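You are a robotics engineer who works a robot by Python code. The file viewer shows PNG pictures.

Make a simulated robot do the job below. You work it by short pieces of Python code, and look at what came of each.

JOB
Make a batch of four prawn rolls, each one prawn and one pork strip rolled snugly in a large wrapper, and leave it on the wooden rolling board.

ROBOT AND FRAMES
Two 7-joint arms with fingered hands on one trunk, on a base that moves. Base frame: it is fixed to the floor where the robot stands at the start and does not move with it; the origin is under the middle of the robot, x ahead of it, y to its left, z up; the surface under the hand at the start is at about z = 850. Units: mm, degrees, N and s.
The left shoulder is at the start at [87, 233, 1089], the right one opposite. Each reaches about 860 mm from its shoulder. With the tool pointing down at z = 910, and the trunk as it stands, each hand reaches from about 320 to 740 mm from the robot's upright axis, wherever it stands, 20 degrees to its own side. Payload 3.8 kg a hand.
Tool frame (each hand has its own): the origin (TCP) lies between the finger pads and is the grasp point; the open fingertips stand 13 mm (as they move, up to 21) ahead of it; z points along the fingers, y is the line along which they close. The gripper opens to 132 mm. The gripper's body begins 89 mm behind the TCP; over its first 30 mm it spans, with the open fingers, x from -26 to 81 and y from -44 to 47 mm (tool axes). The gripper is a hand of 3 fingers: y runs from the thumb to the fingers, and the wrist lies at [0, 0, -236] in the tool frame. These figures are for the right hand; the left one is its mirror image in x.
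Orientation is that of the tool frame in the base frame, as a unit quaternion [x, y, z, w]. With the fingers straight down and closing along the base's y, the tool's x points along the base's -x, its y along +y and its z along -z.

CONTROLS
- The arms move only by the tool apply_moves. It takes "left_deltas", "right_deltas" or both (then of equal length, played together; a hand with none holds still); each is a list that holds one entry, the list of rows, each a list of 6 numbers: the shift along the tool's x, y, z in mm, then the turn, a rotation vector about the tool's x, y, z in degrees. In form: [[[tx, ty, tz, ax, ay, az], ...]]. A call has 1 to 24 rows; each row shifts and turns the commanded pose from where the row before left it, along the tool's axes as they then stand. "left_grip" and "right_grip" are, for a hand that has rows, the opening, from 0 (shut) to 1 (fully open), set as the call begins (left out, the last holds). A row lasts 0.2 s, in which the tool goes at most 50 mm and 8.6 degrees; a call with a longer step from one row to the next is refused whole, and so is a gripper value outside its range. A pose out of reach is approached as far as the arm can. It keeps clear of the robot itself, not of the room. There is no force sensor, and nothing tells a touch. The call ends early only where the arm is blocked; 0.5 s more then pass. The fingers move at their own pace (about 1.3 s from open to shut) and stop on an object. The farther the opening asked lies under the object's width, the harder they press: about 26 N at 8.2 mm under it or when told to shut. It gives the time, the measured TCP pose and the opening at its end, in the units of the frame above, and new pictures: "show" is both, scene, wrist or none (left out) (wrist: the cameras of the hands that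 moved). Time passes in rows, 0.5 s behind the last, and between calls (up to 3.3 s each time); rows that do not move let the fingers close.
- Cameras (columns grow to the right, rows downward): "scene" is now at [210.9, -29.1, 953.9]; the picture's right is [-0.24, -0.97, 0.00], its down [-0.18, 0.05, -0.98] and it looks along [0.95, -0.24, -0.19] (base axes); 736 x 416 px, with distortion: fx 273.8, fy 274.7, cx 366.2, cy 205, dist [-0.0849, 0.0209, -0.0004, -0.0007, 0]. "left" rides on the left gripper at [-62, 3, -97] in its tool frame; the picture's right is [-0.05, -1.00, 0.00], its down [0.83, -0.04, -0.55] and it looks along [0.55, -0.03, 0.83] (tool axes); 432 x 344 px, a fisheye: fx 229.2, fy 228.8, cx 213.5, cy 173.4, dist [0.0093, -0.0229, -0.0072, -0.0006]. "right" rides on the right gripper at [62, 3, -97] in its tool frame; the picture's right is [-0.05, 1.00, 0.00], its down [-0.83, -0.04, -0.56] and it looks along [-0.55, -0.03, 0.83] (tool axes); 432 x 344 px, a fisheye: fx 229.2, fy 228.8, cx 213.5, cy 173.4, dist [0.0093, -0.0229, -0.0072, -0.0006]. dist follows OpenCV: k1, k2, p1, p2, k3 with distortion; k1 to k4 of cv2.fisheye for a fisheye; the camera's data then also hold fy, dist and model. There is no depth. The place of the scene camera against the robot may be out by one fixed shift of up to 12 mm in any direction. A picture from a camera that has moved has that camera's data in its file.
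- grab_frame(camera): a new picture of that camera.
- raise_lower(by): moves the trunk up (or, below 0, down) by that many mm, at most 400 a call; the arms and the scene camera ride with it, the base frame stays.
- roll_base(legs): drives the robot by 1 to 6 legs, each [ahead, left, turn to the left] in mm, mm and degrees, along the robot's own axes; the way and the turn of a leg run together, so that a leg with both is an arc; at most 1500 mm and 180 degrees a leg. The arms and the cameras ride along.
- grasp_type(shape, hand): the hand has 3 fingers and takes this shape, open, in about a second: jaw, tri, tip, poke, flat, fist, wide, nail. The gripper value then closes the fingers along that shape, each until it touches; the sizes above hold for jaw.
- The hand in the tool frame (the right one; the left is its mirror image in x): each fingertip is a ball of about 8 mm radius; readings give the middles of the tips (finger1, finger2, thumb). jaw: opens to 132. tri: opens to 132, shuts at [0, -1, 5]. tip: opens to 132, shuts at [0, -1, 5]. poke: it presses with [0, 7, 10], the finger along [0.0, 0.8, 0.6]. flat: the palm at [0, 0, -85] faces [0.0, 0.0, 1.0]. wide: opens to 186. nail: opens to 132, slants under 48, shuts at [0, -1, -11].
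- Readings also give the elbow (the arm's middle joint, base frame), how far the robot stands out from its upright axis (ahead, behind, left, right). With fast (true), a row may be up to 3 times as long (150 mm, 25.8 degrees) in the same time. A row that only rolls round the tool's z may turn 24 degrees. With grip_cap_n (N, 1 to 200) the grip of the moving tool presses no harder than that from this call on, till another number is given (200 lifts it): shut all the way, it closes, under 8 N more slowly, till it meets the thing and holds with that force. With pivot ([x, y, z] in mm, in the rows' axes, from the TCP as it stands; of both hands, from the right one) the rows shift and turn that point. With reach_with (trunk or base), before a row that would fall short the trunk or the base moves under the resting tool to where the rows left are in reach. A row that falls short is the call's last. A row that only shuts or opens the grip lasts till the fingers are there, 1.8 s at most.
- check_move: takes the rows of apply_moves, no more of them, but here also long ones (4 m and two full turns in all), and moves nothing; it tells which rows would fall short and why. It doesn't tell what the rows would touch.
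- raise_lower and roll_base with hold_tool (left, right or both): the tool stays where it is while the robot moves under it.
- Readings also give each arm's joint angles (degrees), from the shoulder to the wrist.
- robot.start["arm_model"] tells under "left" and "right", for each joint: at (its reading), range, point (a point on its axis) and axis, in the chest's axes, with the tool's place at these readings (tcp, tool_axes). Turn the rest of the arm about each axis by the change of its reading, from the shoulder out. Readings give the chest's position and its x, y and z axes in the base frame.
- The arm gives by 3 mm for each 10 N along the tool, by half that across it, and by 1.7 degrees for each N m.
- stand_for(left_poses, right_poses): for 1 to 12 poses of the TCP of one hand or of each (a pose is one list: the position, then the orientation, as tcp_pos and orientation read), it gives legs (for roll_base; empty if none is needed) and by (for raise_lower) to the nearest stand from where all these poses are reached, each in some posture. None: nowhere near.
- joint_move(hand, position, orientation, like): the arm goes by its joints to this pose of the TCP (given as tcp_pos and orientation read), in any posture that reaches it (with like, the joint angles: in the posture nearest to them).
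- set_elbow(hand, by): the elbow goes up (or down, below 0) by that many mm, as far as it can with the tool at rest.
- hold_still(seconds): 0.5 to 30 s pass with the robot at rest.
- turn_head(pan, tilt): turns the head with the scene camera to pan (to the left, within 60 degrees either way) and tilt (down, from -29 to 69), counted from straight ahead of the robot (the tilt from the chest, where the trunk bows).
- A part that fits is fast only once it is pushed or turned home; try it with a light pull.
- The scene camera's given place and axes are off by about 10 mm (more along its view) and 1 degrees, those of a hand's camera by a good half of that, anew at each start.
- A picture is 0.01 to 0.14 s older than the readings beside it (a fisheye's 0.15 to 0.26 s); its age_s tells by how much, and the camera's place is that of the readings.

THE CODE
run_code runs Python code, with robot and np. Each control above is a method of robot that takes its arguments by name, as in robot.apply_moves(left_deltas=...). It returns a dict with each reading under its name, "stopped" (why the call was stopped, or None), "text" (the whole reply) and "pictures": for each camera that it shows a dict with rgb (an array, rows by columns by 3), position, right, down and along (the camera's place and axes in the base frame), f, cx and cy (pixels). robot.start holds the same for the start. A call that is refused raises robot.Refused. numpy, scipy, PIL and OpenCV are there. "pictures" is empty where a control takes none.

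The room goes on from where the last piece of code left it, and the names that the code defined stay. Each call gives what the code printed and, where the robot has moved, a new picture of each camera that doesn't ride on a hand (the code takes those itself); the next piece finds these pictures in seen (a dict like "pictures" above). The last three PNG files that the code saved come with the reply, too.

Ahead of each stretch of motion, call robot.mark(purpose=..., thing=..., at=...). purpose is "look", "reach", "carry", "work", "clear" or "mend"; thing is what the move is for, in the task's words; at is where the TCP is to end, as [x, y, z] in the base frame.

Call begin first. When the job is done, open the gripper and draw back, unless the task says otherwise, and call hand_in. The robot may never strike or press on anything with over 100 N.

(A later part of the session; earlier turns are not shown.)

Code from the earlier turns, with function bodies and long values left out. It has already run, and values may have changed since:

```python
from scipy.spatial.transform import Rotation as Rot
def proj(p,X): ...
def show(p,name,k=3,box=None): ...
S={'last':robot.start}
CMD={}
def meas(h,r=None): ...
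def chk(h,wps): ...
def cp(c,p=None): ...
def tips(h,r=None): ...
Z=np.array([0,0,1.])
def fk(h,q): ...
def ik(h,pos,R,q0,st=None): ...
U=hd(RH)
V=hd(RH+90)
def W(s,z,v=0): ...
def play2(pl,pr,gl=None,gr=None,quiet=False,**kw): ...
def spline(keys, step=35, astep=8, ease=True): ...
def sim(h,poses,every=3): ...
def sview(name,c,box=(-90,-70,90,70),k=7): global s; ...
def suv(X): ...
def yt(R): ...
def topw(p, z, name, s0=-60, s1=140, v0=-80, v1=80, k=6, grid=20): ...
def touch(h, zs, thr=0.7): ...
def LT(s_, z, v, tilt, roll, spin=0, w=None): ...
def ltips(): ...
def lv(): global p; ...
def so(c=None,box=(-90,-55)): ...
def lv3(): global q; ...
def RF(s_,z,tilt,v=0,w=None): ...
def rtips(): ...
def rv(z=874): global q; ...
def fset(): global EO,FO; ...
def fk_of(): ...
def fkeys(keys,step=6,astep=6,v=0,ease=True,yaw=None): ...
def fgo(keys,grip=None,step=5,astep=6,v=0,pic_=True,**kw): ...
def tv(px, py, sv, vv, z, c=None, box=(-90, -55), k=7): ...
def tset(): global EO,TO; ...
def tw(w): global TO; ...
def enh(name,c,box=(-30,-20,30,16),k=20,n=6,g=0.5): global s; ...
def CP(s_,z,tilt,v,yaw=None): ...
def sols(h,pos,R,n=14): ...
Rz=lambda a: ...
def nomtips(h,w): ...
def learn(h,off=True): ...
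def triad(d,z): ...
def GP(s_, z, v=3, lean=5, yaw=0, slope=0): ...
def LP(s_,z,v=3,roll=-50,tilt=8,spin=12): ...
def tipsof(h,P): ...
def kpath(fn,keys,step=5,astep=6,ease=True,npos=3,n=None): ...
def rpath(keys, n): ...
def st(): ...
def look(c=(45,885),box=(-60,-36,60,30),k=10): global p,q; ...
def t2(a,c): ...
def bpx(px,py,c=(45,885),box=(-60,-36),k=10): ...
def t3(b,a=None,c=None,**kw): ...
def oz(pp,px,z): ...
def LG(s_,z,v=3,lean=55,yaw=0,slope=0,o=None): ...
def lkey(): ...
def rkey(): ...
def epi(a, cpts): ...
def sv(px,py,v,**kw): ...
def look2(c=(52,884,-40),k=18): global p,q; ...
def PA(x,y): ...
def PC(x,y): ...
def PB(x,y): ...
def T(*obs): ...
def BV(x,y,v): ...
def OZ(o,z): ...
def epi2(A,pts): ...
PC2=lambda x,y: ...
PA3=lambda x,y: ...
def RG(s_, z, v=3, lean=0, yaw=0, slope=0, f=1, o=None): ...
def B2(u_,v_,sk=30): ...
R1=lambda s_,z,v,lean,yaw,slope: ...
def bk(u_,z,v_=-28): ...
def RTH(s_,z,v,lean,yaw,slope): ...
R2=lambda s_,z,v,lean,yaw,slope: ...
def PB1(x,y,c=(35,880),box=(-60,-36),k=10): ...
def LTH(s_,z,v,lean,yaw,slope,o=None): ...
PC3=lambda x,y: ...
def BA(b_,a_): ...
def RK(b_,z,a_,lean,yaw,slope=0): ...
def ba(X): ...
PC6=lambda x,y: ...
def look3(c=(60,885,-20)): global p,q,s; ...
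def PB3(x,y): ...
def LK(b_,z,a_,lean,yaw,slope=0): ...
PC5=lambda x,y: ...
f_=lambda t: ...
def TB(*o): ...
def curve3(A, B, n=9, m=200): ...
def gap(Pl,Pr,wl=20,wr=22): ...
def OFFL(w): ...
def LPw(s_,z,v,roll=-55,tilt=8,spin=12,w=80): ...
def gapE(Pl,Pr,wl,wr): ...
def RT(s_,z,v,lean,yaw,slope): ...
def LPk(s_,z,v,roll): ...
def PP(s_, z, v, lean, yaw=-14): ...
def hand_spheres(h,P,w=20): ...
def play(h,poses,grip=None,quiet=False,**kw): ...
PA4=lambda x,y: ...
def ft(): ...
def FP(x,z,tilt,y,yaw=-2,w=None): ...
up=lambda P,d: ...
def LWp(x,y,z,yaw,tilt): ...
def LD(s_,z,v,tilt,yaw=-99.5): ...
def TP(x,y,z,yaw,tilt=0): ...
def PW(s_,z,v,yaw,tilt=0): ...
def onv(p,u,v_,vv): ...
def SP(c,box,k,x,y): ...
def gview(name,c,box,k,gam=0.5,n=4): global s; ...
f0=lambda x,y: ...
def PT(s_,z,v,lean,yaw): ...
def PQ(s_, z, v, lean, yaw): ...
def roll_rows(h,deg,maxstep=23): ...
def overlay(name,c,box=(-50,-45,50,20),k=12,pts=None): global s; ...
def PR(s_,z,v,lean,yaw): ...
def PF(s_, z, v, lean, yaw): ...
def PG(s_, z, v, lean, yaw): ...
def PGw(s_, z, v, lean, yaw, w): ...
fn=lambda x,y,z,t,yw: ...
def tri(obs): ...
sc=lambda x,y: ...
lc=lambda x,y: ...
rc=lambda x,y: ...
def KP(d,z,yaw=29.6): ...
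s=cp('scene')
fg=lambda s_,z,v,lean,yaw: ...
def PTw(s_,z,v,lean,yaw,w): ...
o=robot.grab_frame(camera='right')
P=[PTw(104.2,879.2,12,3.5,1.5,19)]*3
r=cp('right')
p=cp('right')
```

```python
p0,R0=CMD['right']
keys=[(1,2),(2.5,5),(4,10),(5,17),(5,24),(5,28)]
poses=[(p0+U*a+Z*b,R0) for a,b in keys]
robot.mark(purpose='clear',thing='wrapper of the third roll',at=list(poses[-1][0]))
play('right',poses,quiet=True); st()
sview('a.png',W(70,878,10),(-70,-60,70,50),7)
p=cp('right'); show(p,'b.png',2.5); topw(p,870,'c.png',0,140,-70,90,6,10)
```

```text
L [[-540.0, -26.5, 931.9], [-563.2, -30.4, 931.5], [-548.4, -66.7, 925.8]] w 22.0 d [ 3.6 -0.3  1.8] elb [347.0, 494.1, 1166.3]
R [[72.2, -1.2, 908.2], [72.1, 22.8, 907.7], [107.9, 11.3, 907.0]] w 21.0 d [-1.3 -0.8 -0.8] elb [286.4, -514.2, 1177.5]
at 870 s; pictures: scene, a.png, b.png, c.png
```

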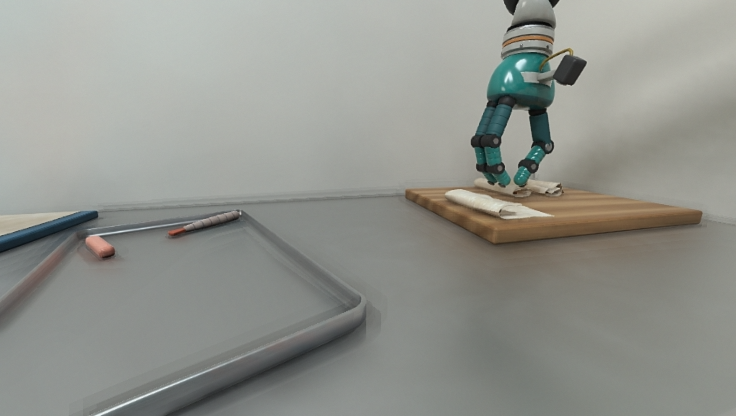

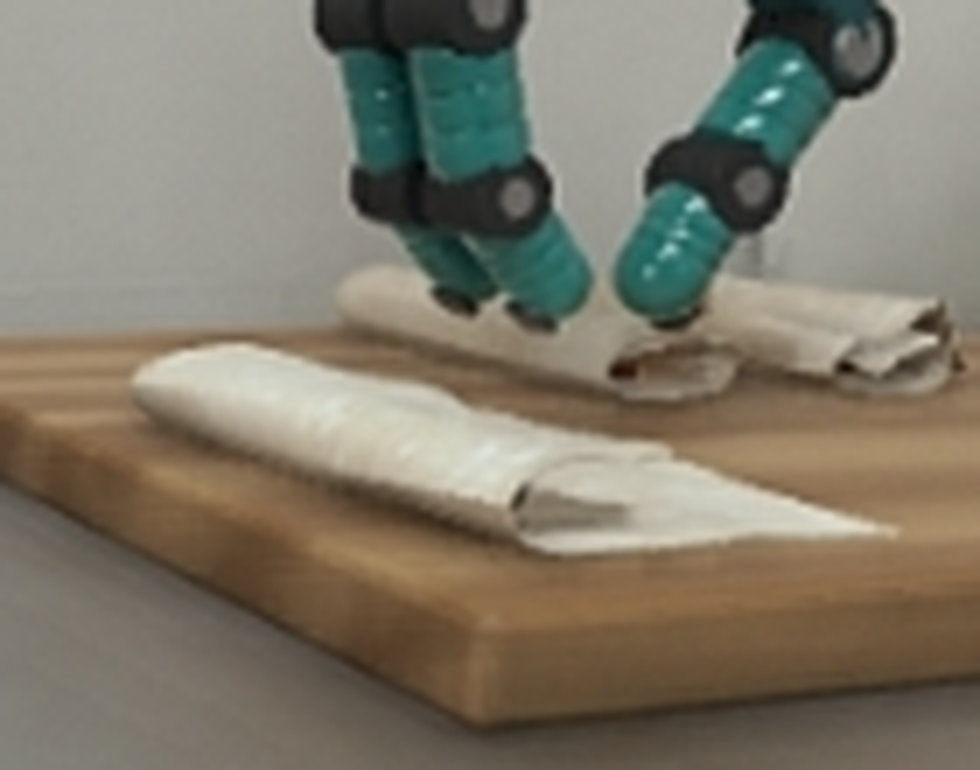

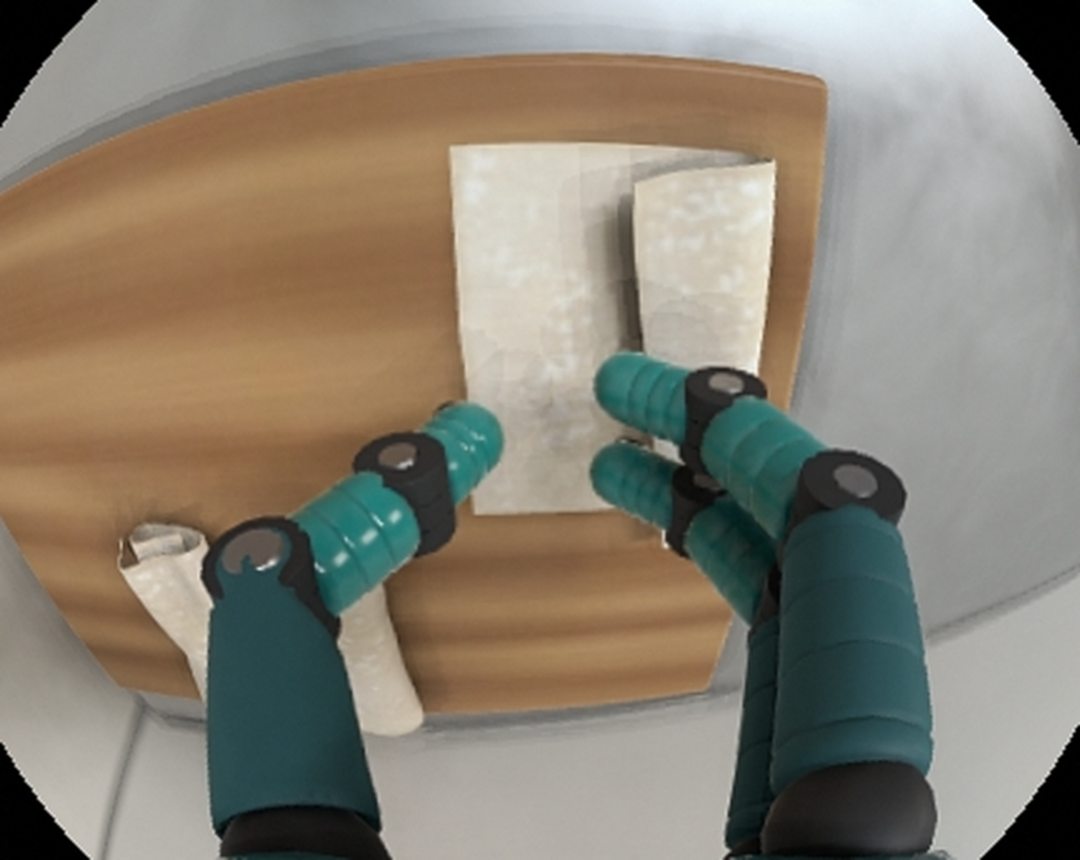

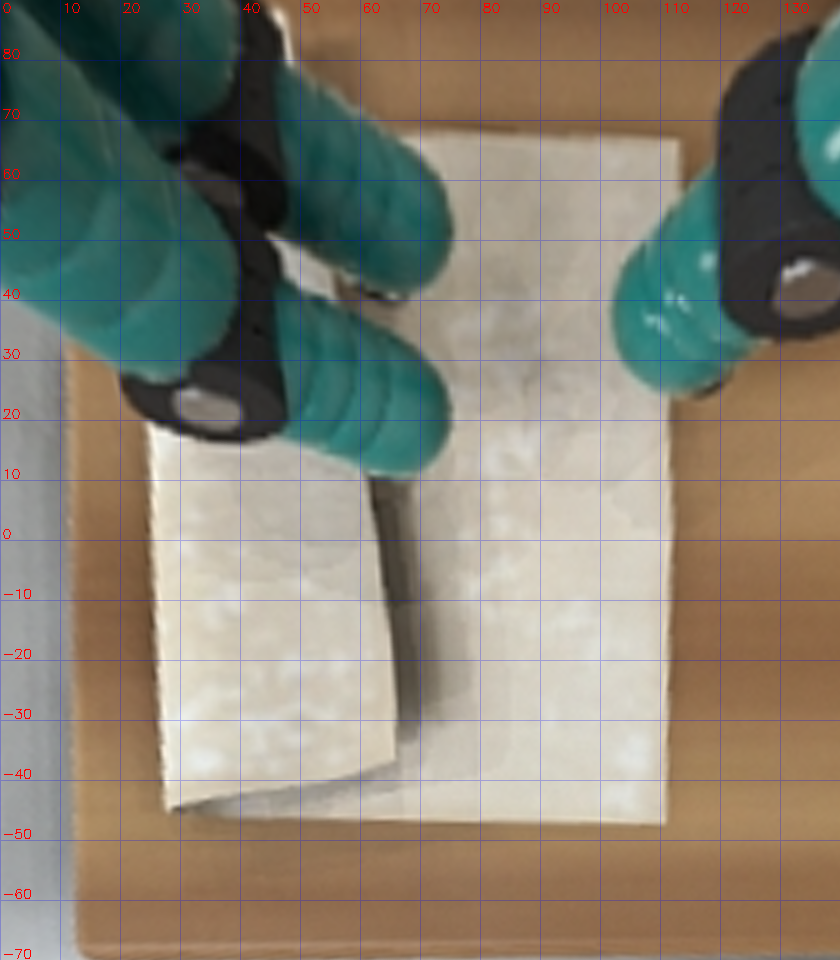

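```python
learn('right')
p=cp('right'); topw(p,886,'b.png',0,140,-70,90,6,10); topw(p,878,'c.png',0,140,-70,90,6,10)
f=gview('a.png',W(60,878,-44),(-40,-30,50,20),12,0.7)
for nm,(x,y) in {}.items(): pass
for s_ in (30,40,50,60,70,110):
    uv=proj(s,W(s_,868,-46))[0]; uv0=proj(s,W(60,878,-44))[0].astype(int)
    print(s_,((uv-uv0-np.array([-40,-30])+0.5)*12).round(0), ((proj(s,W(s_,888,-46))[0]-uv0-np.array([-40,-30])+0.5)*12).round(0))
```

```text
30 [226. 504.] [248. 292.]
40 [317. 497.] [340. 287.]
50 [407. 491.] [430. 283.]
60 [495. 485.] [519. 279.]
70 [581. 479.] [606. 274.]
110 [910. 456.] [938. 258.]
at 870 s; pictures: b.png, c.png, a.png
```

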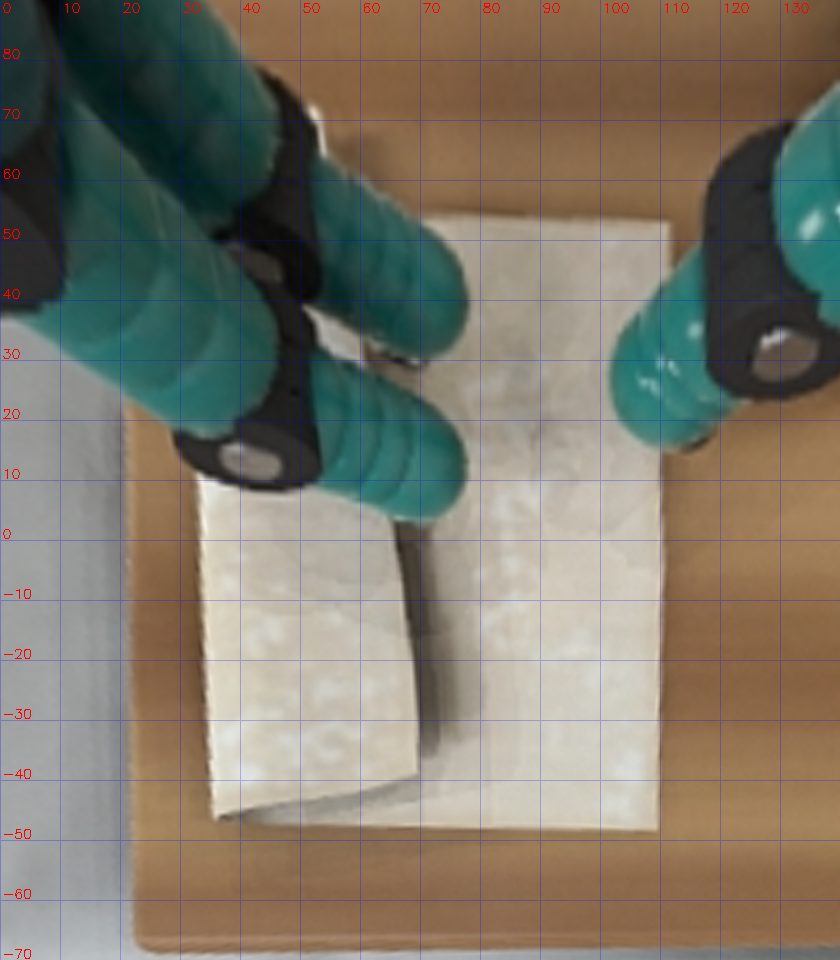

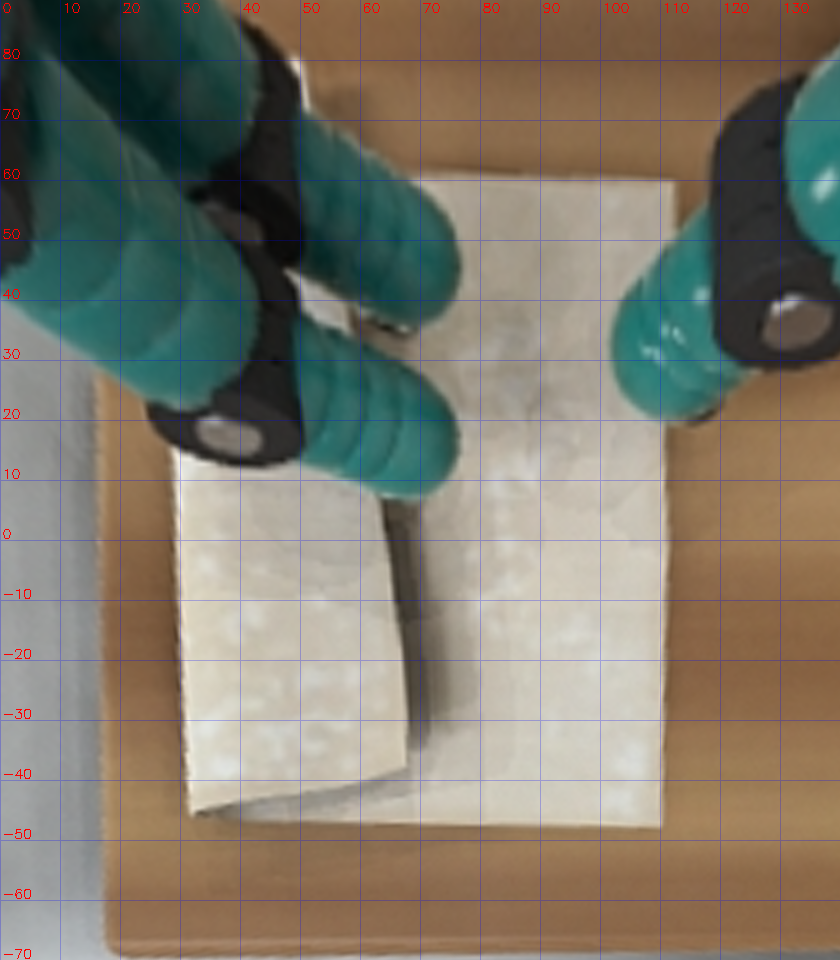

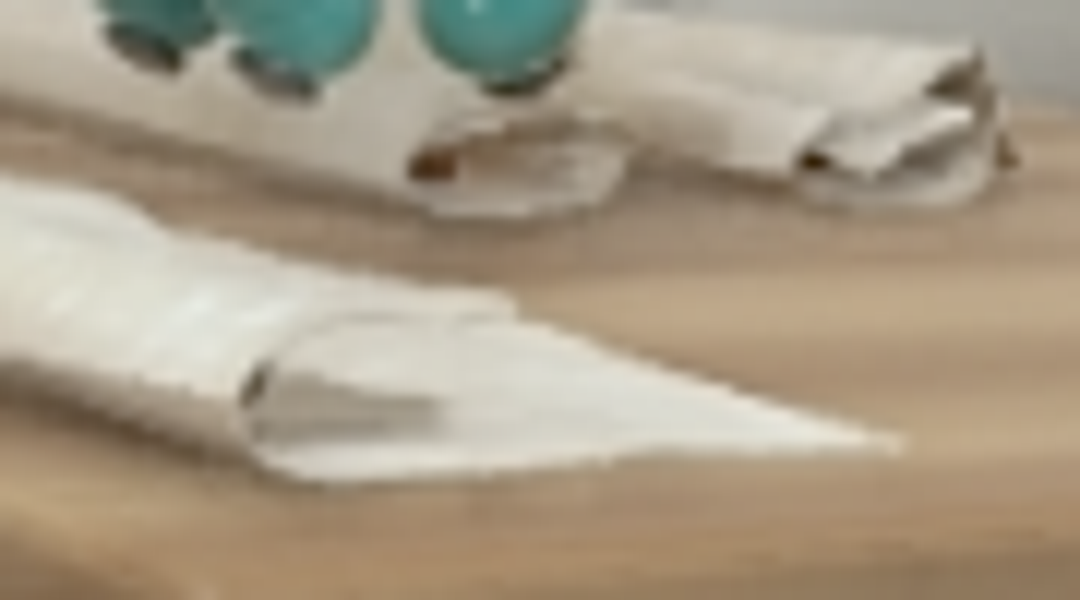

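```python
tgt=PF(66.5,893,11,2,4)
robot.mark(purpose='reach',thing='third roll (half made)',at=list(PF(66.5,881,11,2,4)[0]))
play('right',roll_rows('right',178),grip=36/132,quiet=True); learn('right'); st()
p0,R0=CMD['right']
cur=np.array([suv(x) for x in tips('right')]); F=(cur[0]+cur[1])/2; print(F)
poses=kpath(PF,[(F[0],F[2],F[1],-3.5,3.5),(76,905,11,1,4),(67.5,897,11,2,4)],step=14)
play('right',poses+[poses[-1]],quiet=True); learn('right'); st()
sview('a.png',W(50,878,10),(-70,-60,70,50),7)
p=cp('right'); topw(p,882,'c.png',0,140,-70,90,6,10)
```

```text
L [[-539.9, -26.6, 932.2], [-563.1, -30.5, 931.8], [-548.3, -66.8, 926.1]] w 22.0 d [ 3.7 -0.2  1.5] elb [346.3, 491.1, 1160.8]
R [[115.4, 25.6, 905.1], [117.4, 1.0, 905.3], [63.8, 10.7, 909.6]] w 36.7 d [-1.3  0.8 -1. ] elb [282.6, -507.1, 1194.6]
[116.4  13.3 905.2]
L [[-539.9, -26.6, 932.0], [-563.1, -30.5, 931.6], [-548.3, -66.8, 925.9]] w 22.0 d [ 3.7 -0.2  1.7] elb [346.3, 491.1, 1160.8]
R [[66.1, 24.2, 895.6], [68.4, -0.4, 896.1], [14.5, 8.7, 895.0]] w 36.7 d [-2.4  0.7  0.1] elb [323.9, -480.2, 1206.3]
at 874 s; pictures: scene, a.png, c.png
```

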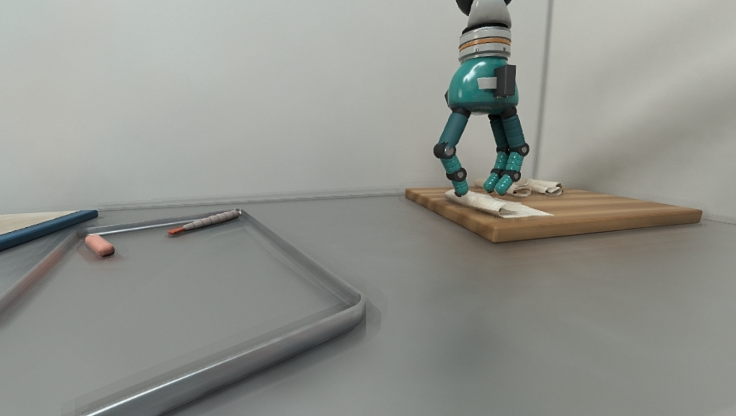

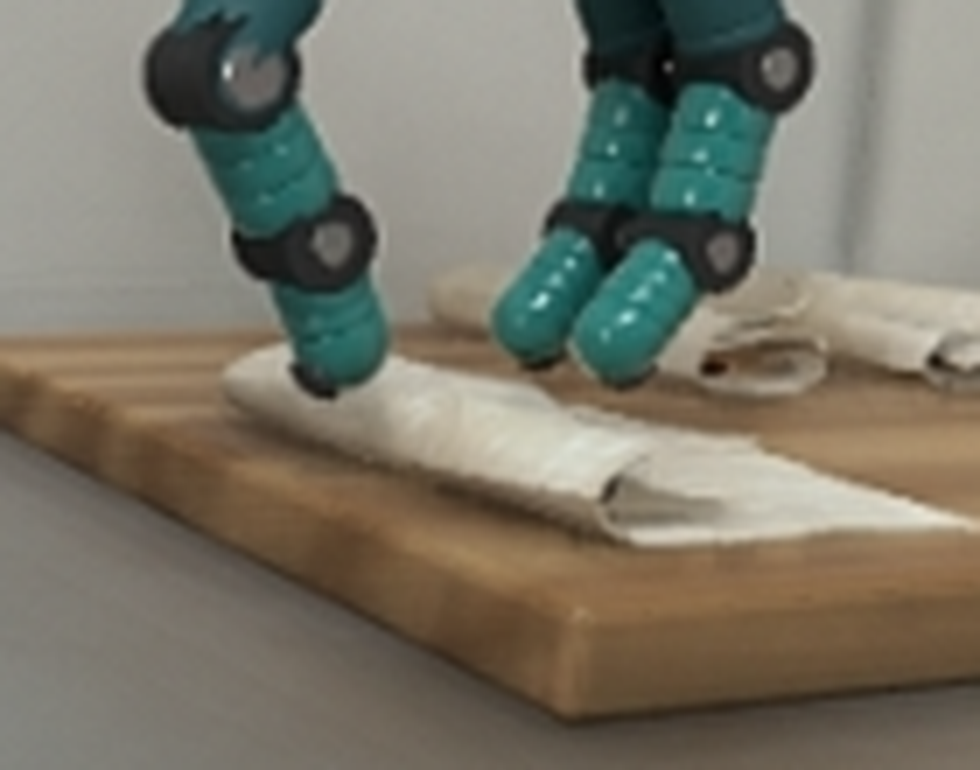

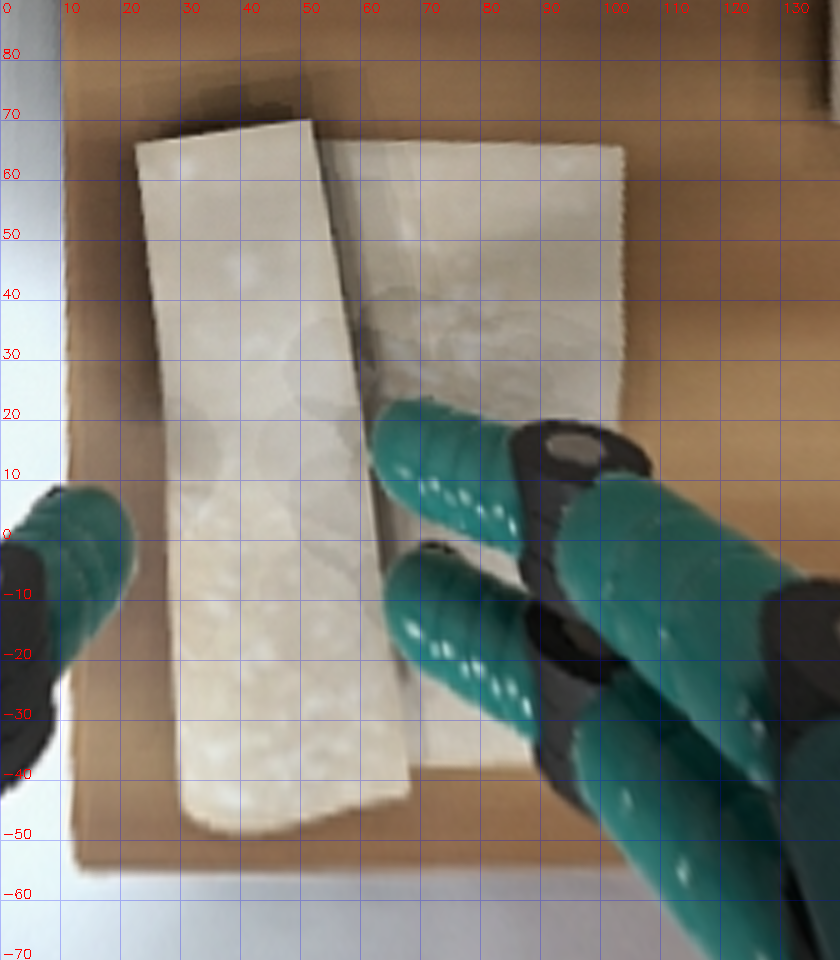

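```python
poses=kpath(PF,[(67.3,896,11.5,2,4),(64.3,890,11.5,2,5.5),(63.8,881,11.5,2,5.5)],step=5)
play('right',poses,quiet=True); st()
sview('a.png',W(50,878,10),(-70,-60,70,50),7)
p=cp('right'); topw(p,882,'c.png',0,140,-70,90,6,10)
```

```text
L [[-539.9, -26.6, 931.9], [-563.1, -30.5, 931.5], [-548.3, -66.8, 925.8]] w 22.0 d [ 3.7 -0.2  1.8] elb [346.0, 491.8, 1165.5]
R [[63.6, 21.4, 882.8], [66.5, -3.1, 883.3], [12.3, 4.6, 882.2]] w 36.7 d [-0.   1.5 -2. ] elb [324.7, -477.1, 1202.2]
at 875 s; pictures: scene, a.png, c.png
```

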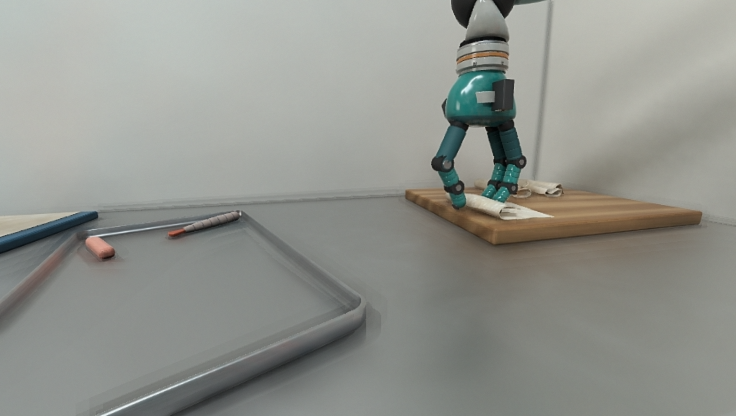

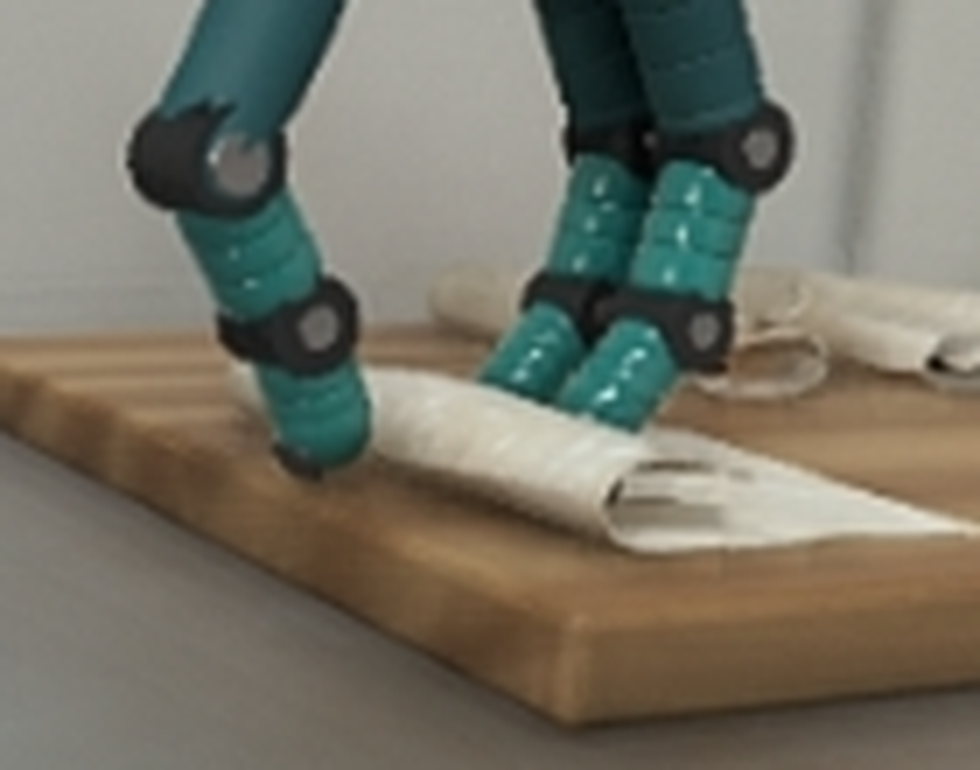

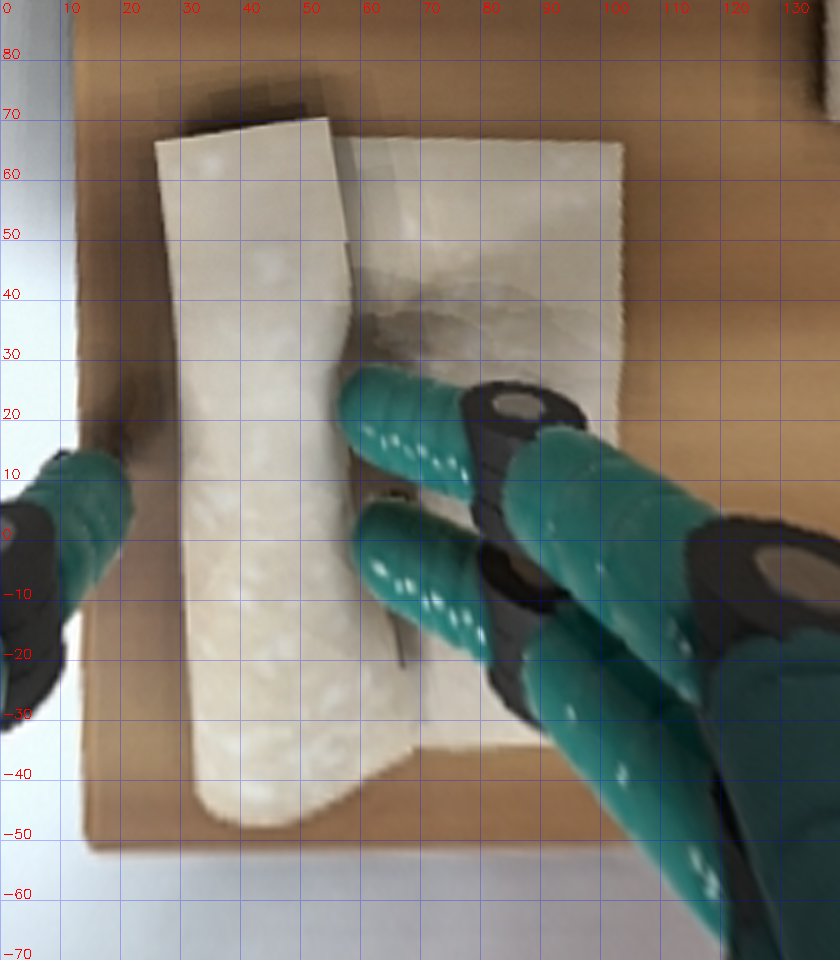

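```python
p0,R0=CMD['right']
robot.mark(purpose='work',thing='third roll (turn it round)',at=list(W(64,884,11)))
poses=[(p0+U*a+Z*b,R0) for a,b in [(1.5,-0.3),(3,-0.5),(3.5,-0.5),(3.5,-0.5)]]
play('right',poses,grip=22/132,grip_cap_n=2.5,quiet=True); st()
sview('a.png',W(50,878,10),(-70,-60,70,50),7)
p=cp('right'); topw(p,882,'c.png',0,140,-70,90,6,10)
print(suv(CMD['right'][0]), suv(meas('right')[0]), S['last']['right_joints'] if 'right_joints' in S['last'] else [k for k in S['last'] if 'joint' in k])
```

```text
L [[-539.9, -26.6, 932.0], [-563.1, -30.5, 931.6], [-548.3, -66.8, 925.9]] w 22.0 d [ 3.7 -0.2  1.7] elb [346.0, 491.8, 1165.5]
R [[58.2, 21.2, 882.7], [61.8, -1.9, 883.2], [20.3, 5.1, 883.0]] w 23.4 d [-1.2 -0.2 -2.4] elb [322.4, -477.5, 1199.9]
[ 41.    6.3 884.7] [ 40.6   7.4 887.1] ['left_joint angles', 'right_joint angles', "right joints allow a turn about the tool's z of"]
at 876 s; pictures: scene, a.png, c.png
```

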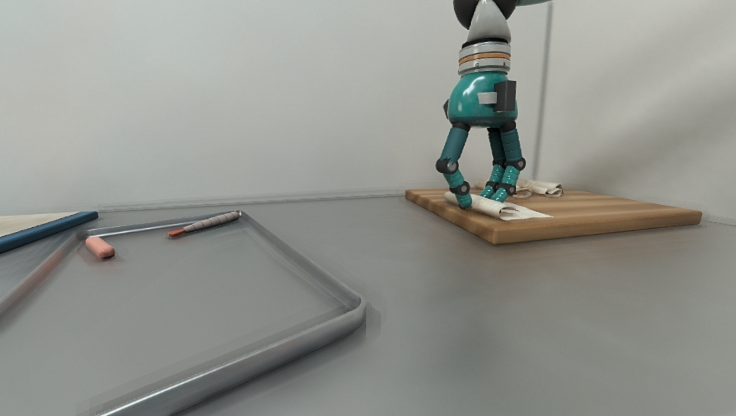

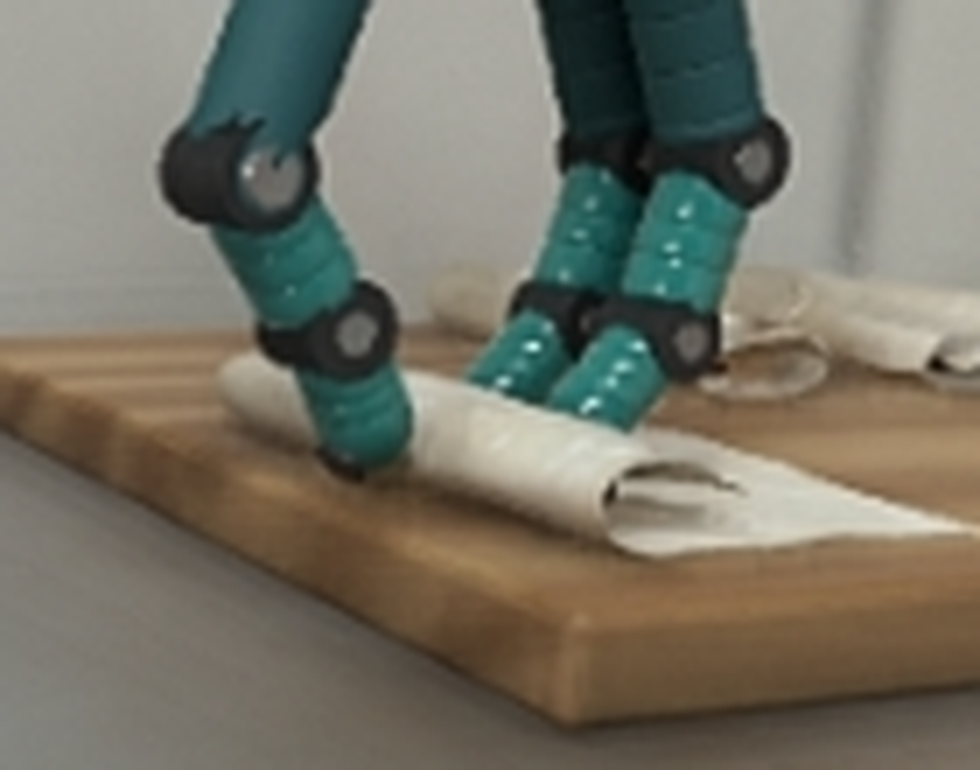

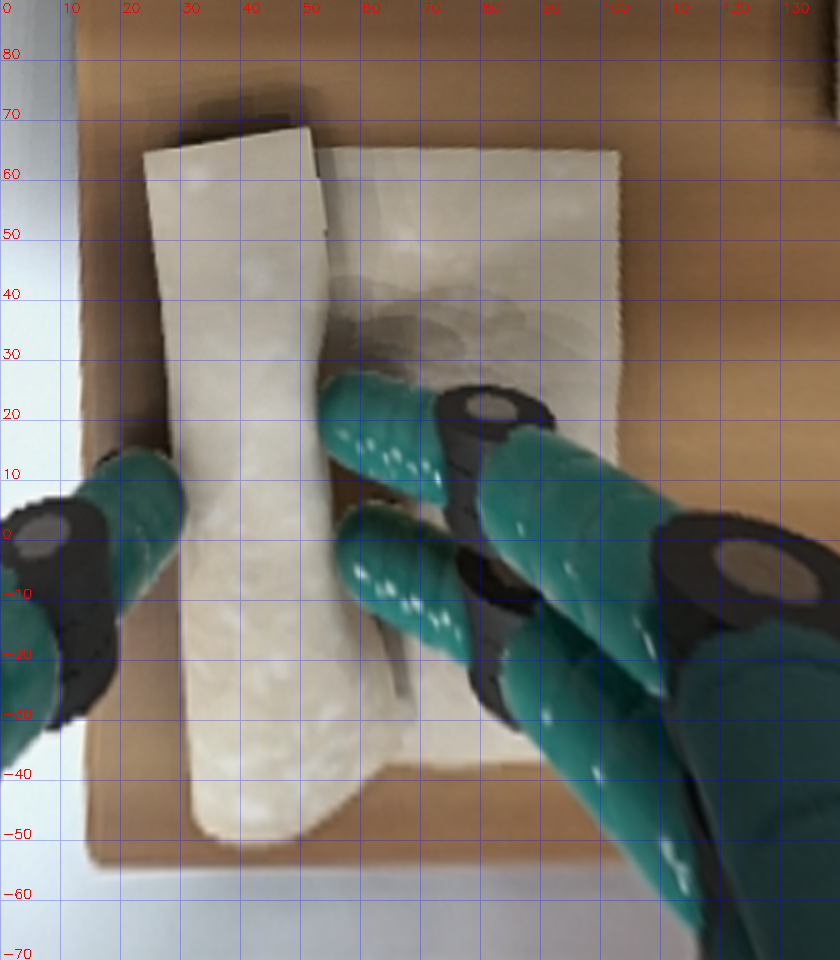

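```python
print(S['last']["right joints allow a turn about the tool's z of"], S['last']['right_joint angles'])
p0,R0=CMD['right']
angs=[2,7,14,22,30,38]; sh=[1.5,6,12,18,23,26]
poses=[(p0+U*a+Z*min(1.0,0.5*(i+1))+V*(a/26*2),R0*Rot.from_rotvec([0,0,-np.radians(t)])) for i,(a,t) in enumerate(zip(sh,angs))]
pe=poses[-1][0]
for t in list(np.arange(52,190,14))+[190,196]:
    poses.append((pe,R0*Rot.from_rotvec([0,0,-np.radians(t)])))
print(len(poses)); r=chk('right',poses)
play('right',poses,quiet=True); st()
sview('a.png',W(50,878,10),(-70,-60,70,50),7)
p=cp('right'); topw(p,870,'c.png',-30,110,-70,90,6,10)
```

```text
[40.0, -310.0] [135.1, 80.5, -111.5, 105.5, 106.9, -74.1, 136.4]
18
every row is in reach
right fingertips at the last pose, as now bent (base frame): [[539.0, -329.0, 882.0], [562.0, -322.0, 882.0], [559.0, -363.0, 884.0]]
L [[-540.0, -26.6, 931.9], [-563.2, -30.5, 931.5], [-548.4, -66.8, 925.8]] w 22.0 d [ 3.7 -0.3  1.8] elb [346.0, 491.8, 1165.5]
R [[54.0, -8.8, 881.1], [46.3, 13.5, 880.6], [85.9, 17.2, 883.9]] w 19.7 d [-0.9 -0.1 -0.9] elb [309.3, -498.2, 1175.8]
at 880 s; pictures: scene, a.png, c.png
```

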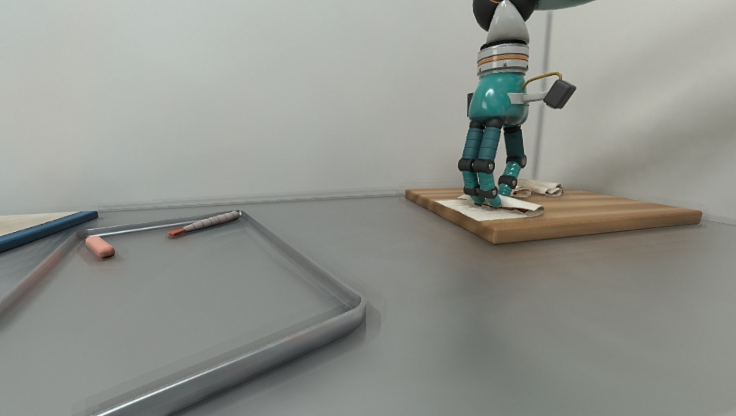

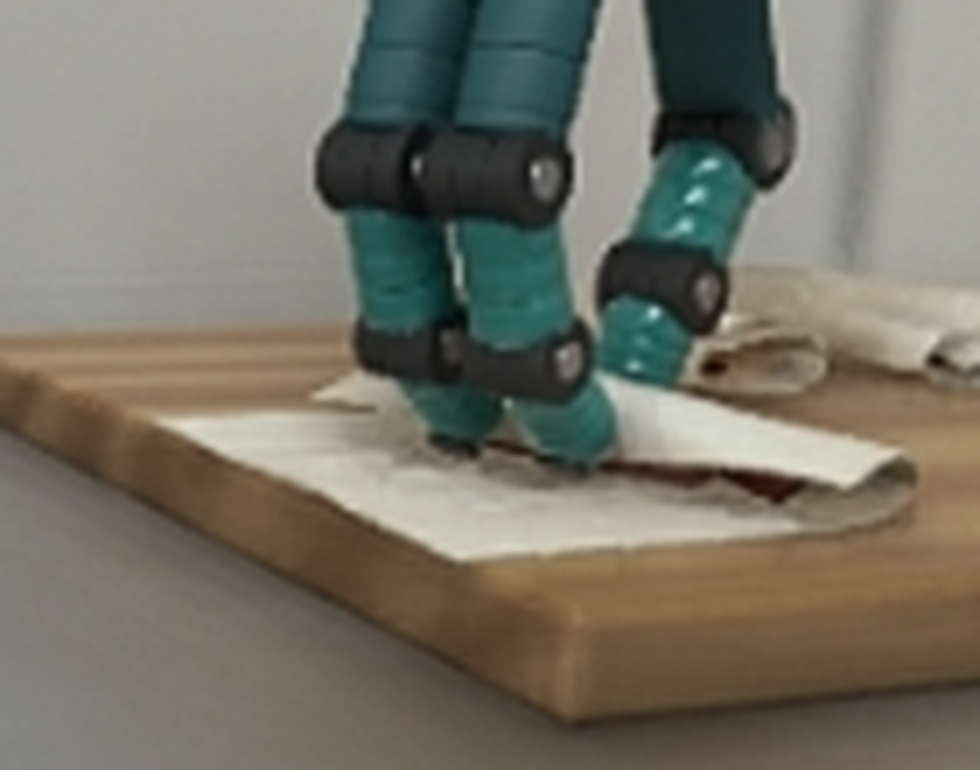

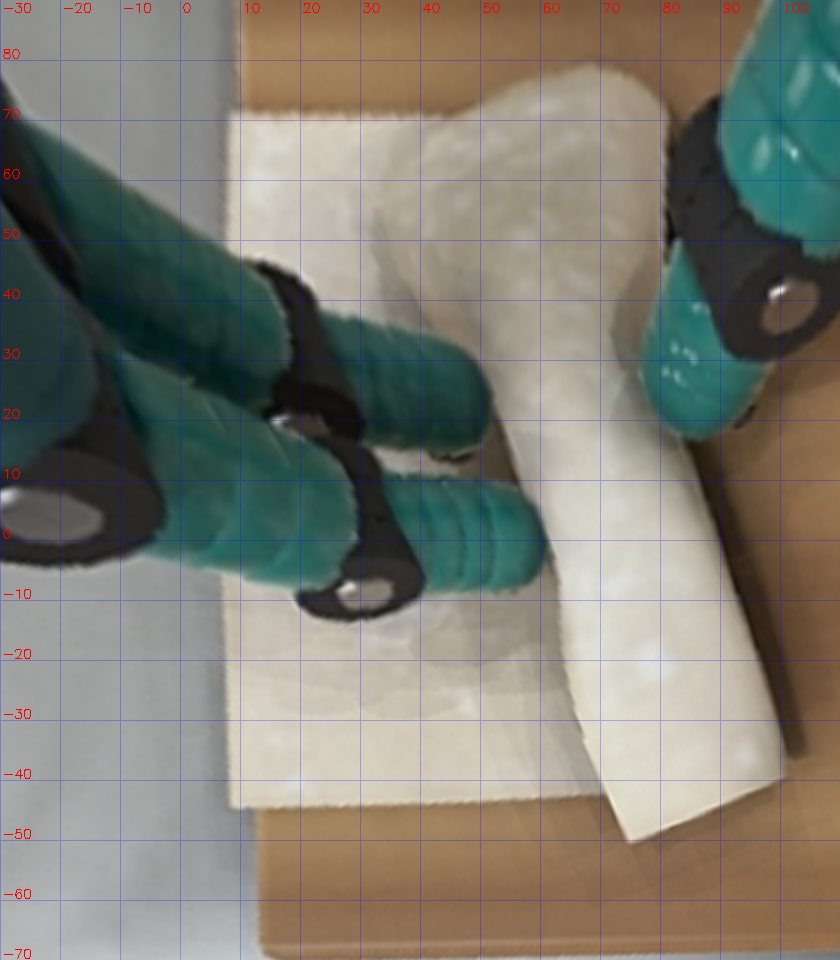

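```python
p0,R0=CMD['right']
poses=[(p0+U*a+Z*0.5+V*0,R0*Rot.from_rotvec([0,0,np.radians(t)])) for a,t in [(-1,4),(-3,11),(-6,17),(-10,21),(-14,22),(-17,22),(-18,22)]]
play('right',poses,quiet=True); st()
sview('a.png',W(50,878,10),(-70,-60,70,50),7)
p=cp('right'); topw(p,870,'c.png',-30,110,-70,90,6,10)
```

```text
L [[-539.9, -26.6, 932.0], [-563.1, -30.5, 931.6], [-548.3, -66.8, 925.9]] w 22.0 d [ 3.7 -0.2  1.7] elb [346.0, 491.8, 1165.5]
R [[32.8, -1.8, 882.3], [32.2, 21.9, 881.9], [70.3, 10.5, 885.1]] w 19.6 d [-1.7  0.9 -1.6] elb [321.9, -491.3, 1179.9]
at 882 s; pictures: scene, a.png, c.png
```

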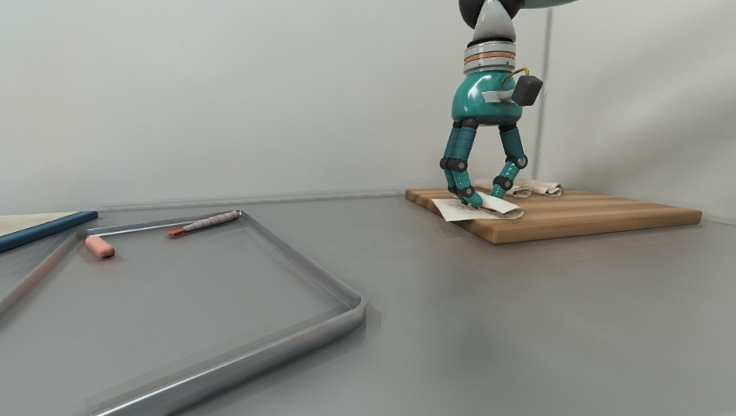

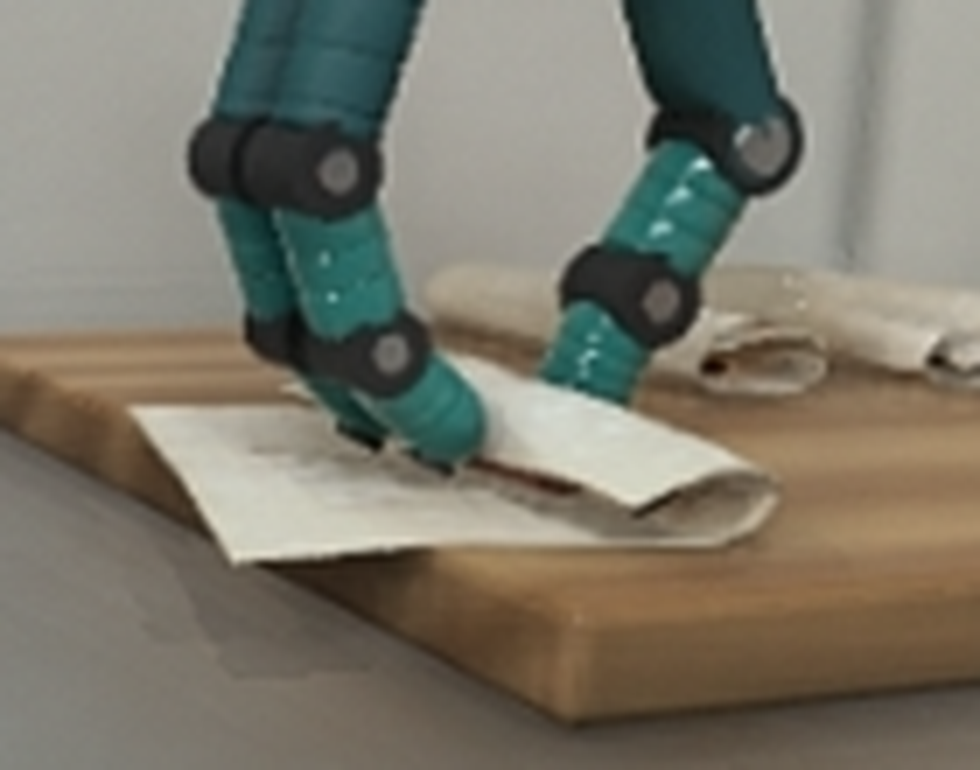

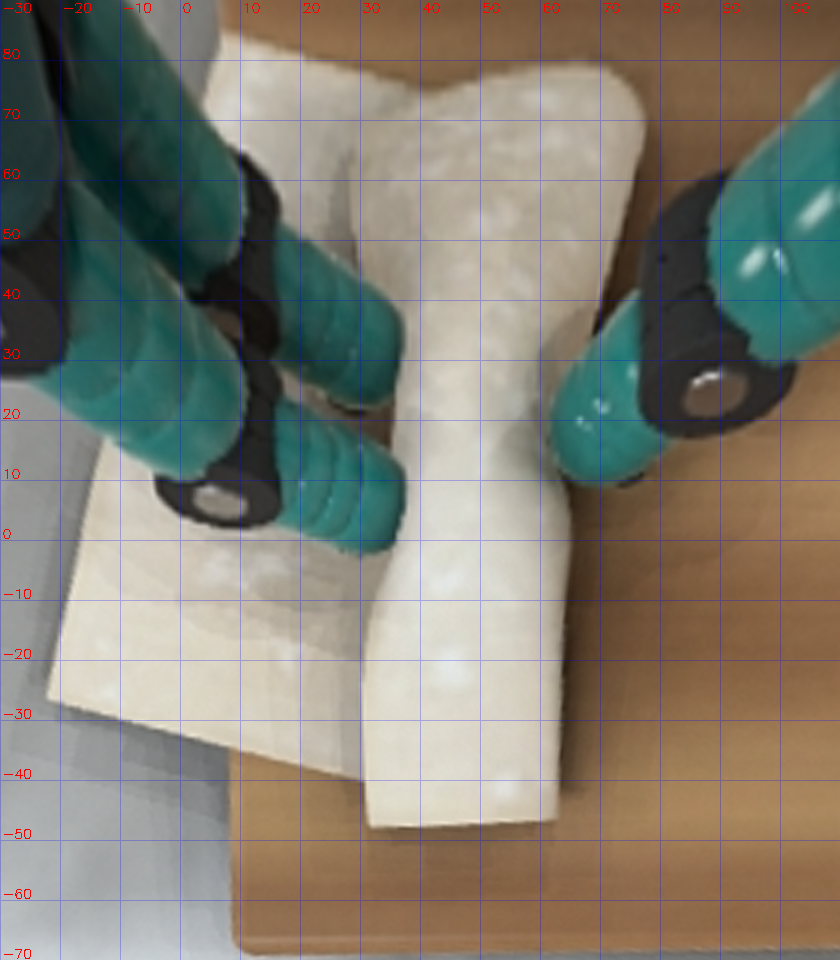

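```python
p0,R0=CMD['right']
poses=[(p0+U*a,R0*Rot.from_rotvec([0,0,-np.radians(t)])) for a,t in [(0.3,3),(1,8),(1.5,11)]]
play('right',poses,quiet=True)
p=cp('right'); topw(p,870,'b.png',-30,110,-70,90,6,10)
p0,R0=CMD['right']
robot.mark(purpose='clear',thing='third roll (half made)',at=list(p0+Z*22))
poses=[(p0+Z*b,R0) for b in (0,0.5,2,6,13,20,23)]
play('right',poses,grip=42/132,grip_cap_n=200,quiet=True); st()
sview('a.png',W(50,878,10),(-70,-60,70,50),7)
p=cp('right'); topw(p,870,'c.png',-30,110,-70,90,6,10)
```

```text
L [[-539.9, -26.6, 932.0], [-563.1, -30.5, 931.6], [-548.3, -66.8, 925.9]] w 22.0 d [ 3.7 -0.2  1.7] elb [346.7, 494.0, 1160.9]
R [[25.1, -6.9, 905.3], [19.9, 16.7, 905.3], [80.8, 14.9, 908.0]] w 40.8 d [-2.   0.7 -2.1] elb [316.8, -492.1, 1188.2]
at 885 s; pictures: scene, b.png, a.png, c.png
```

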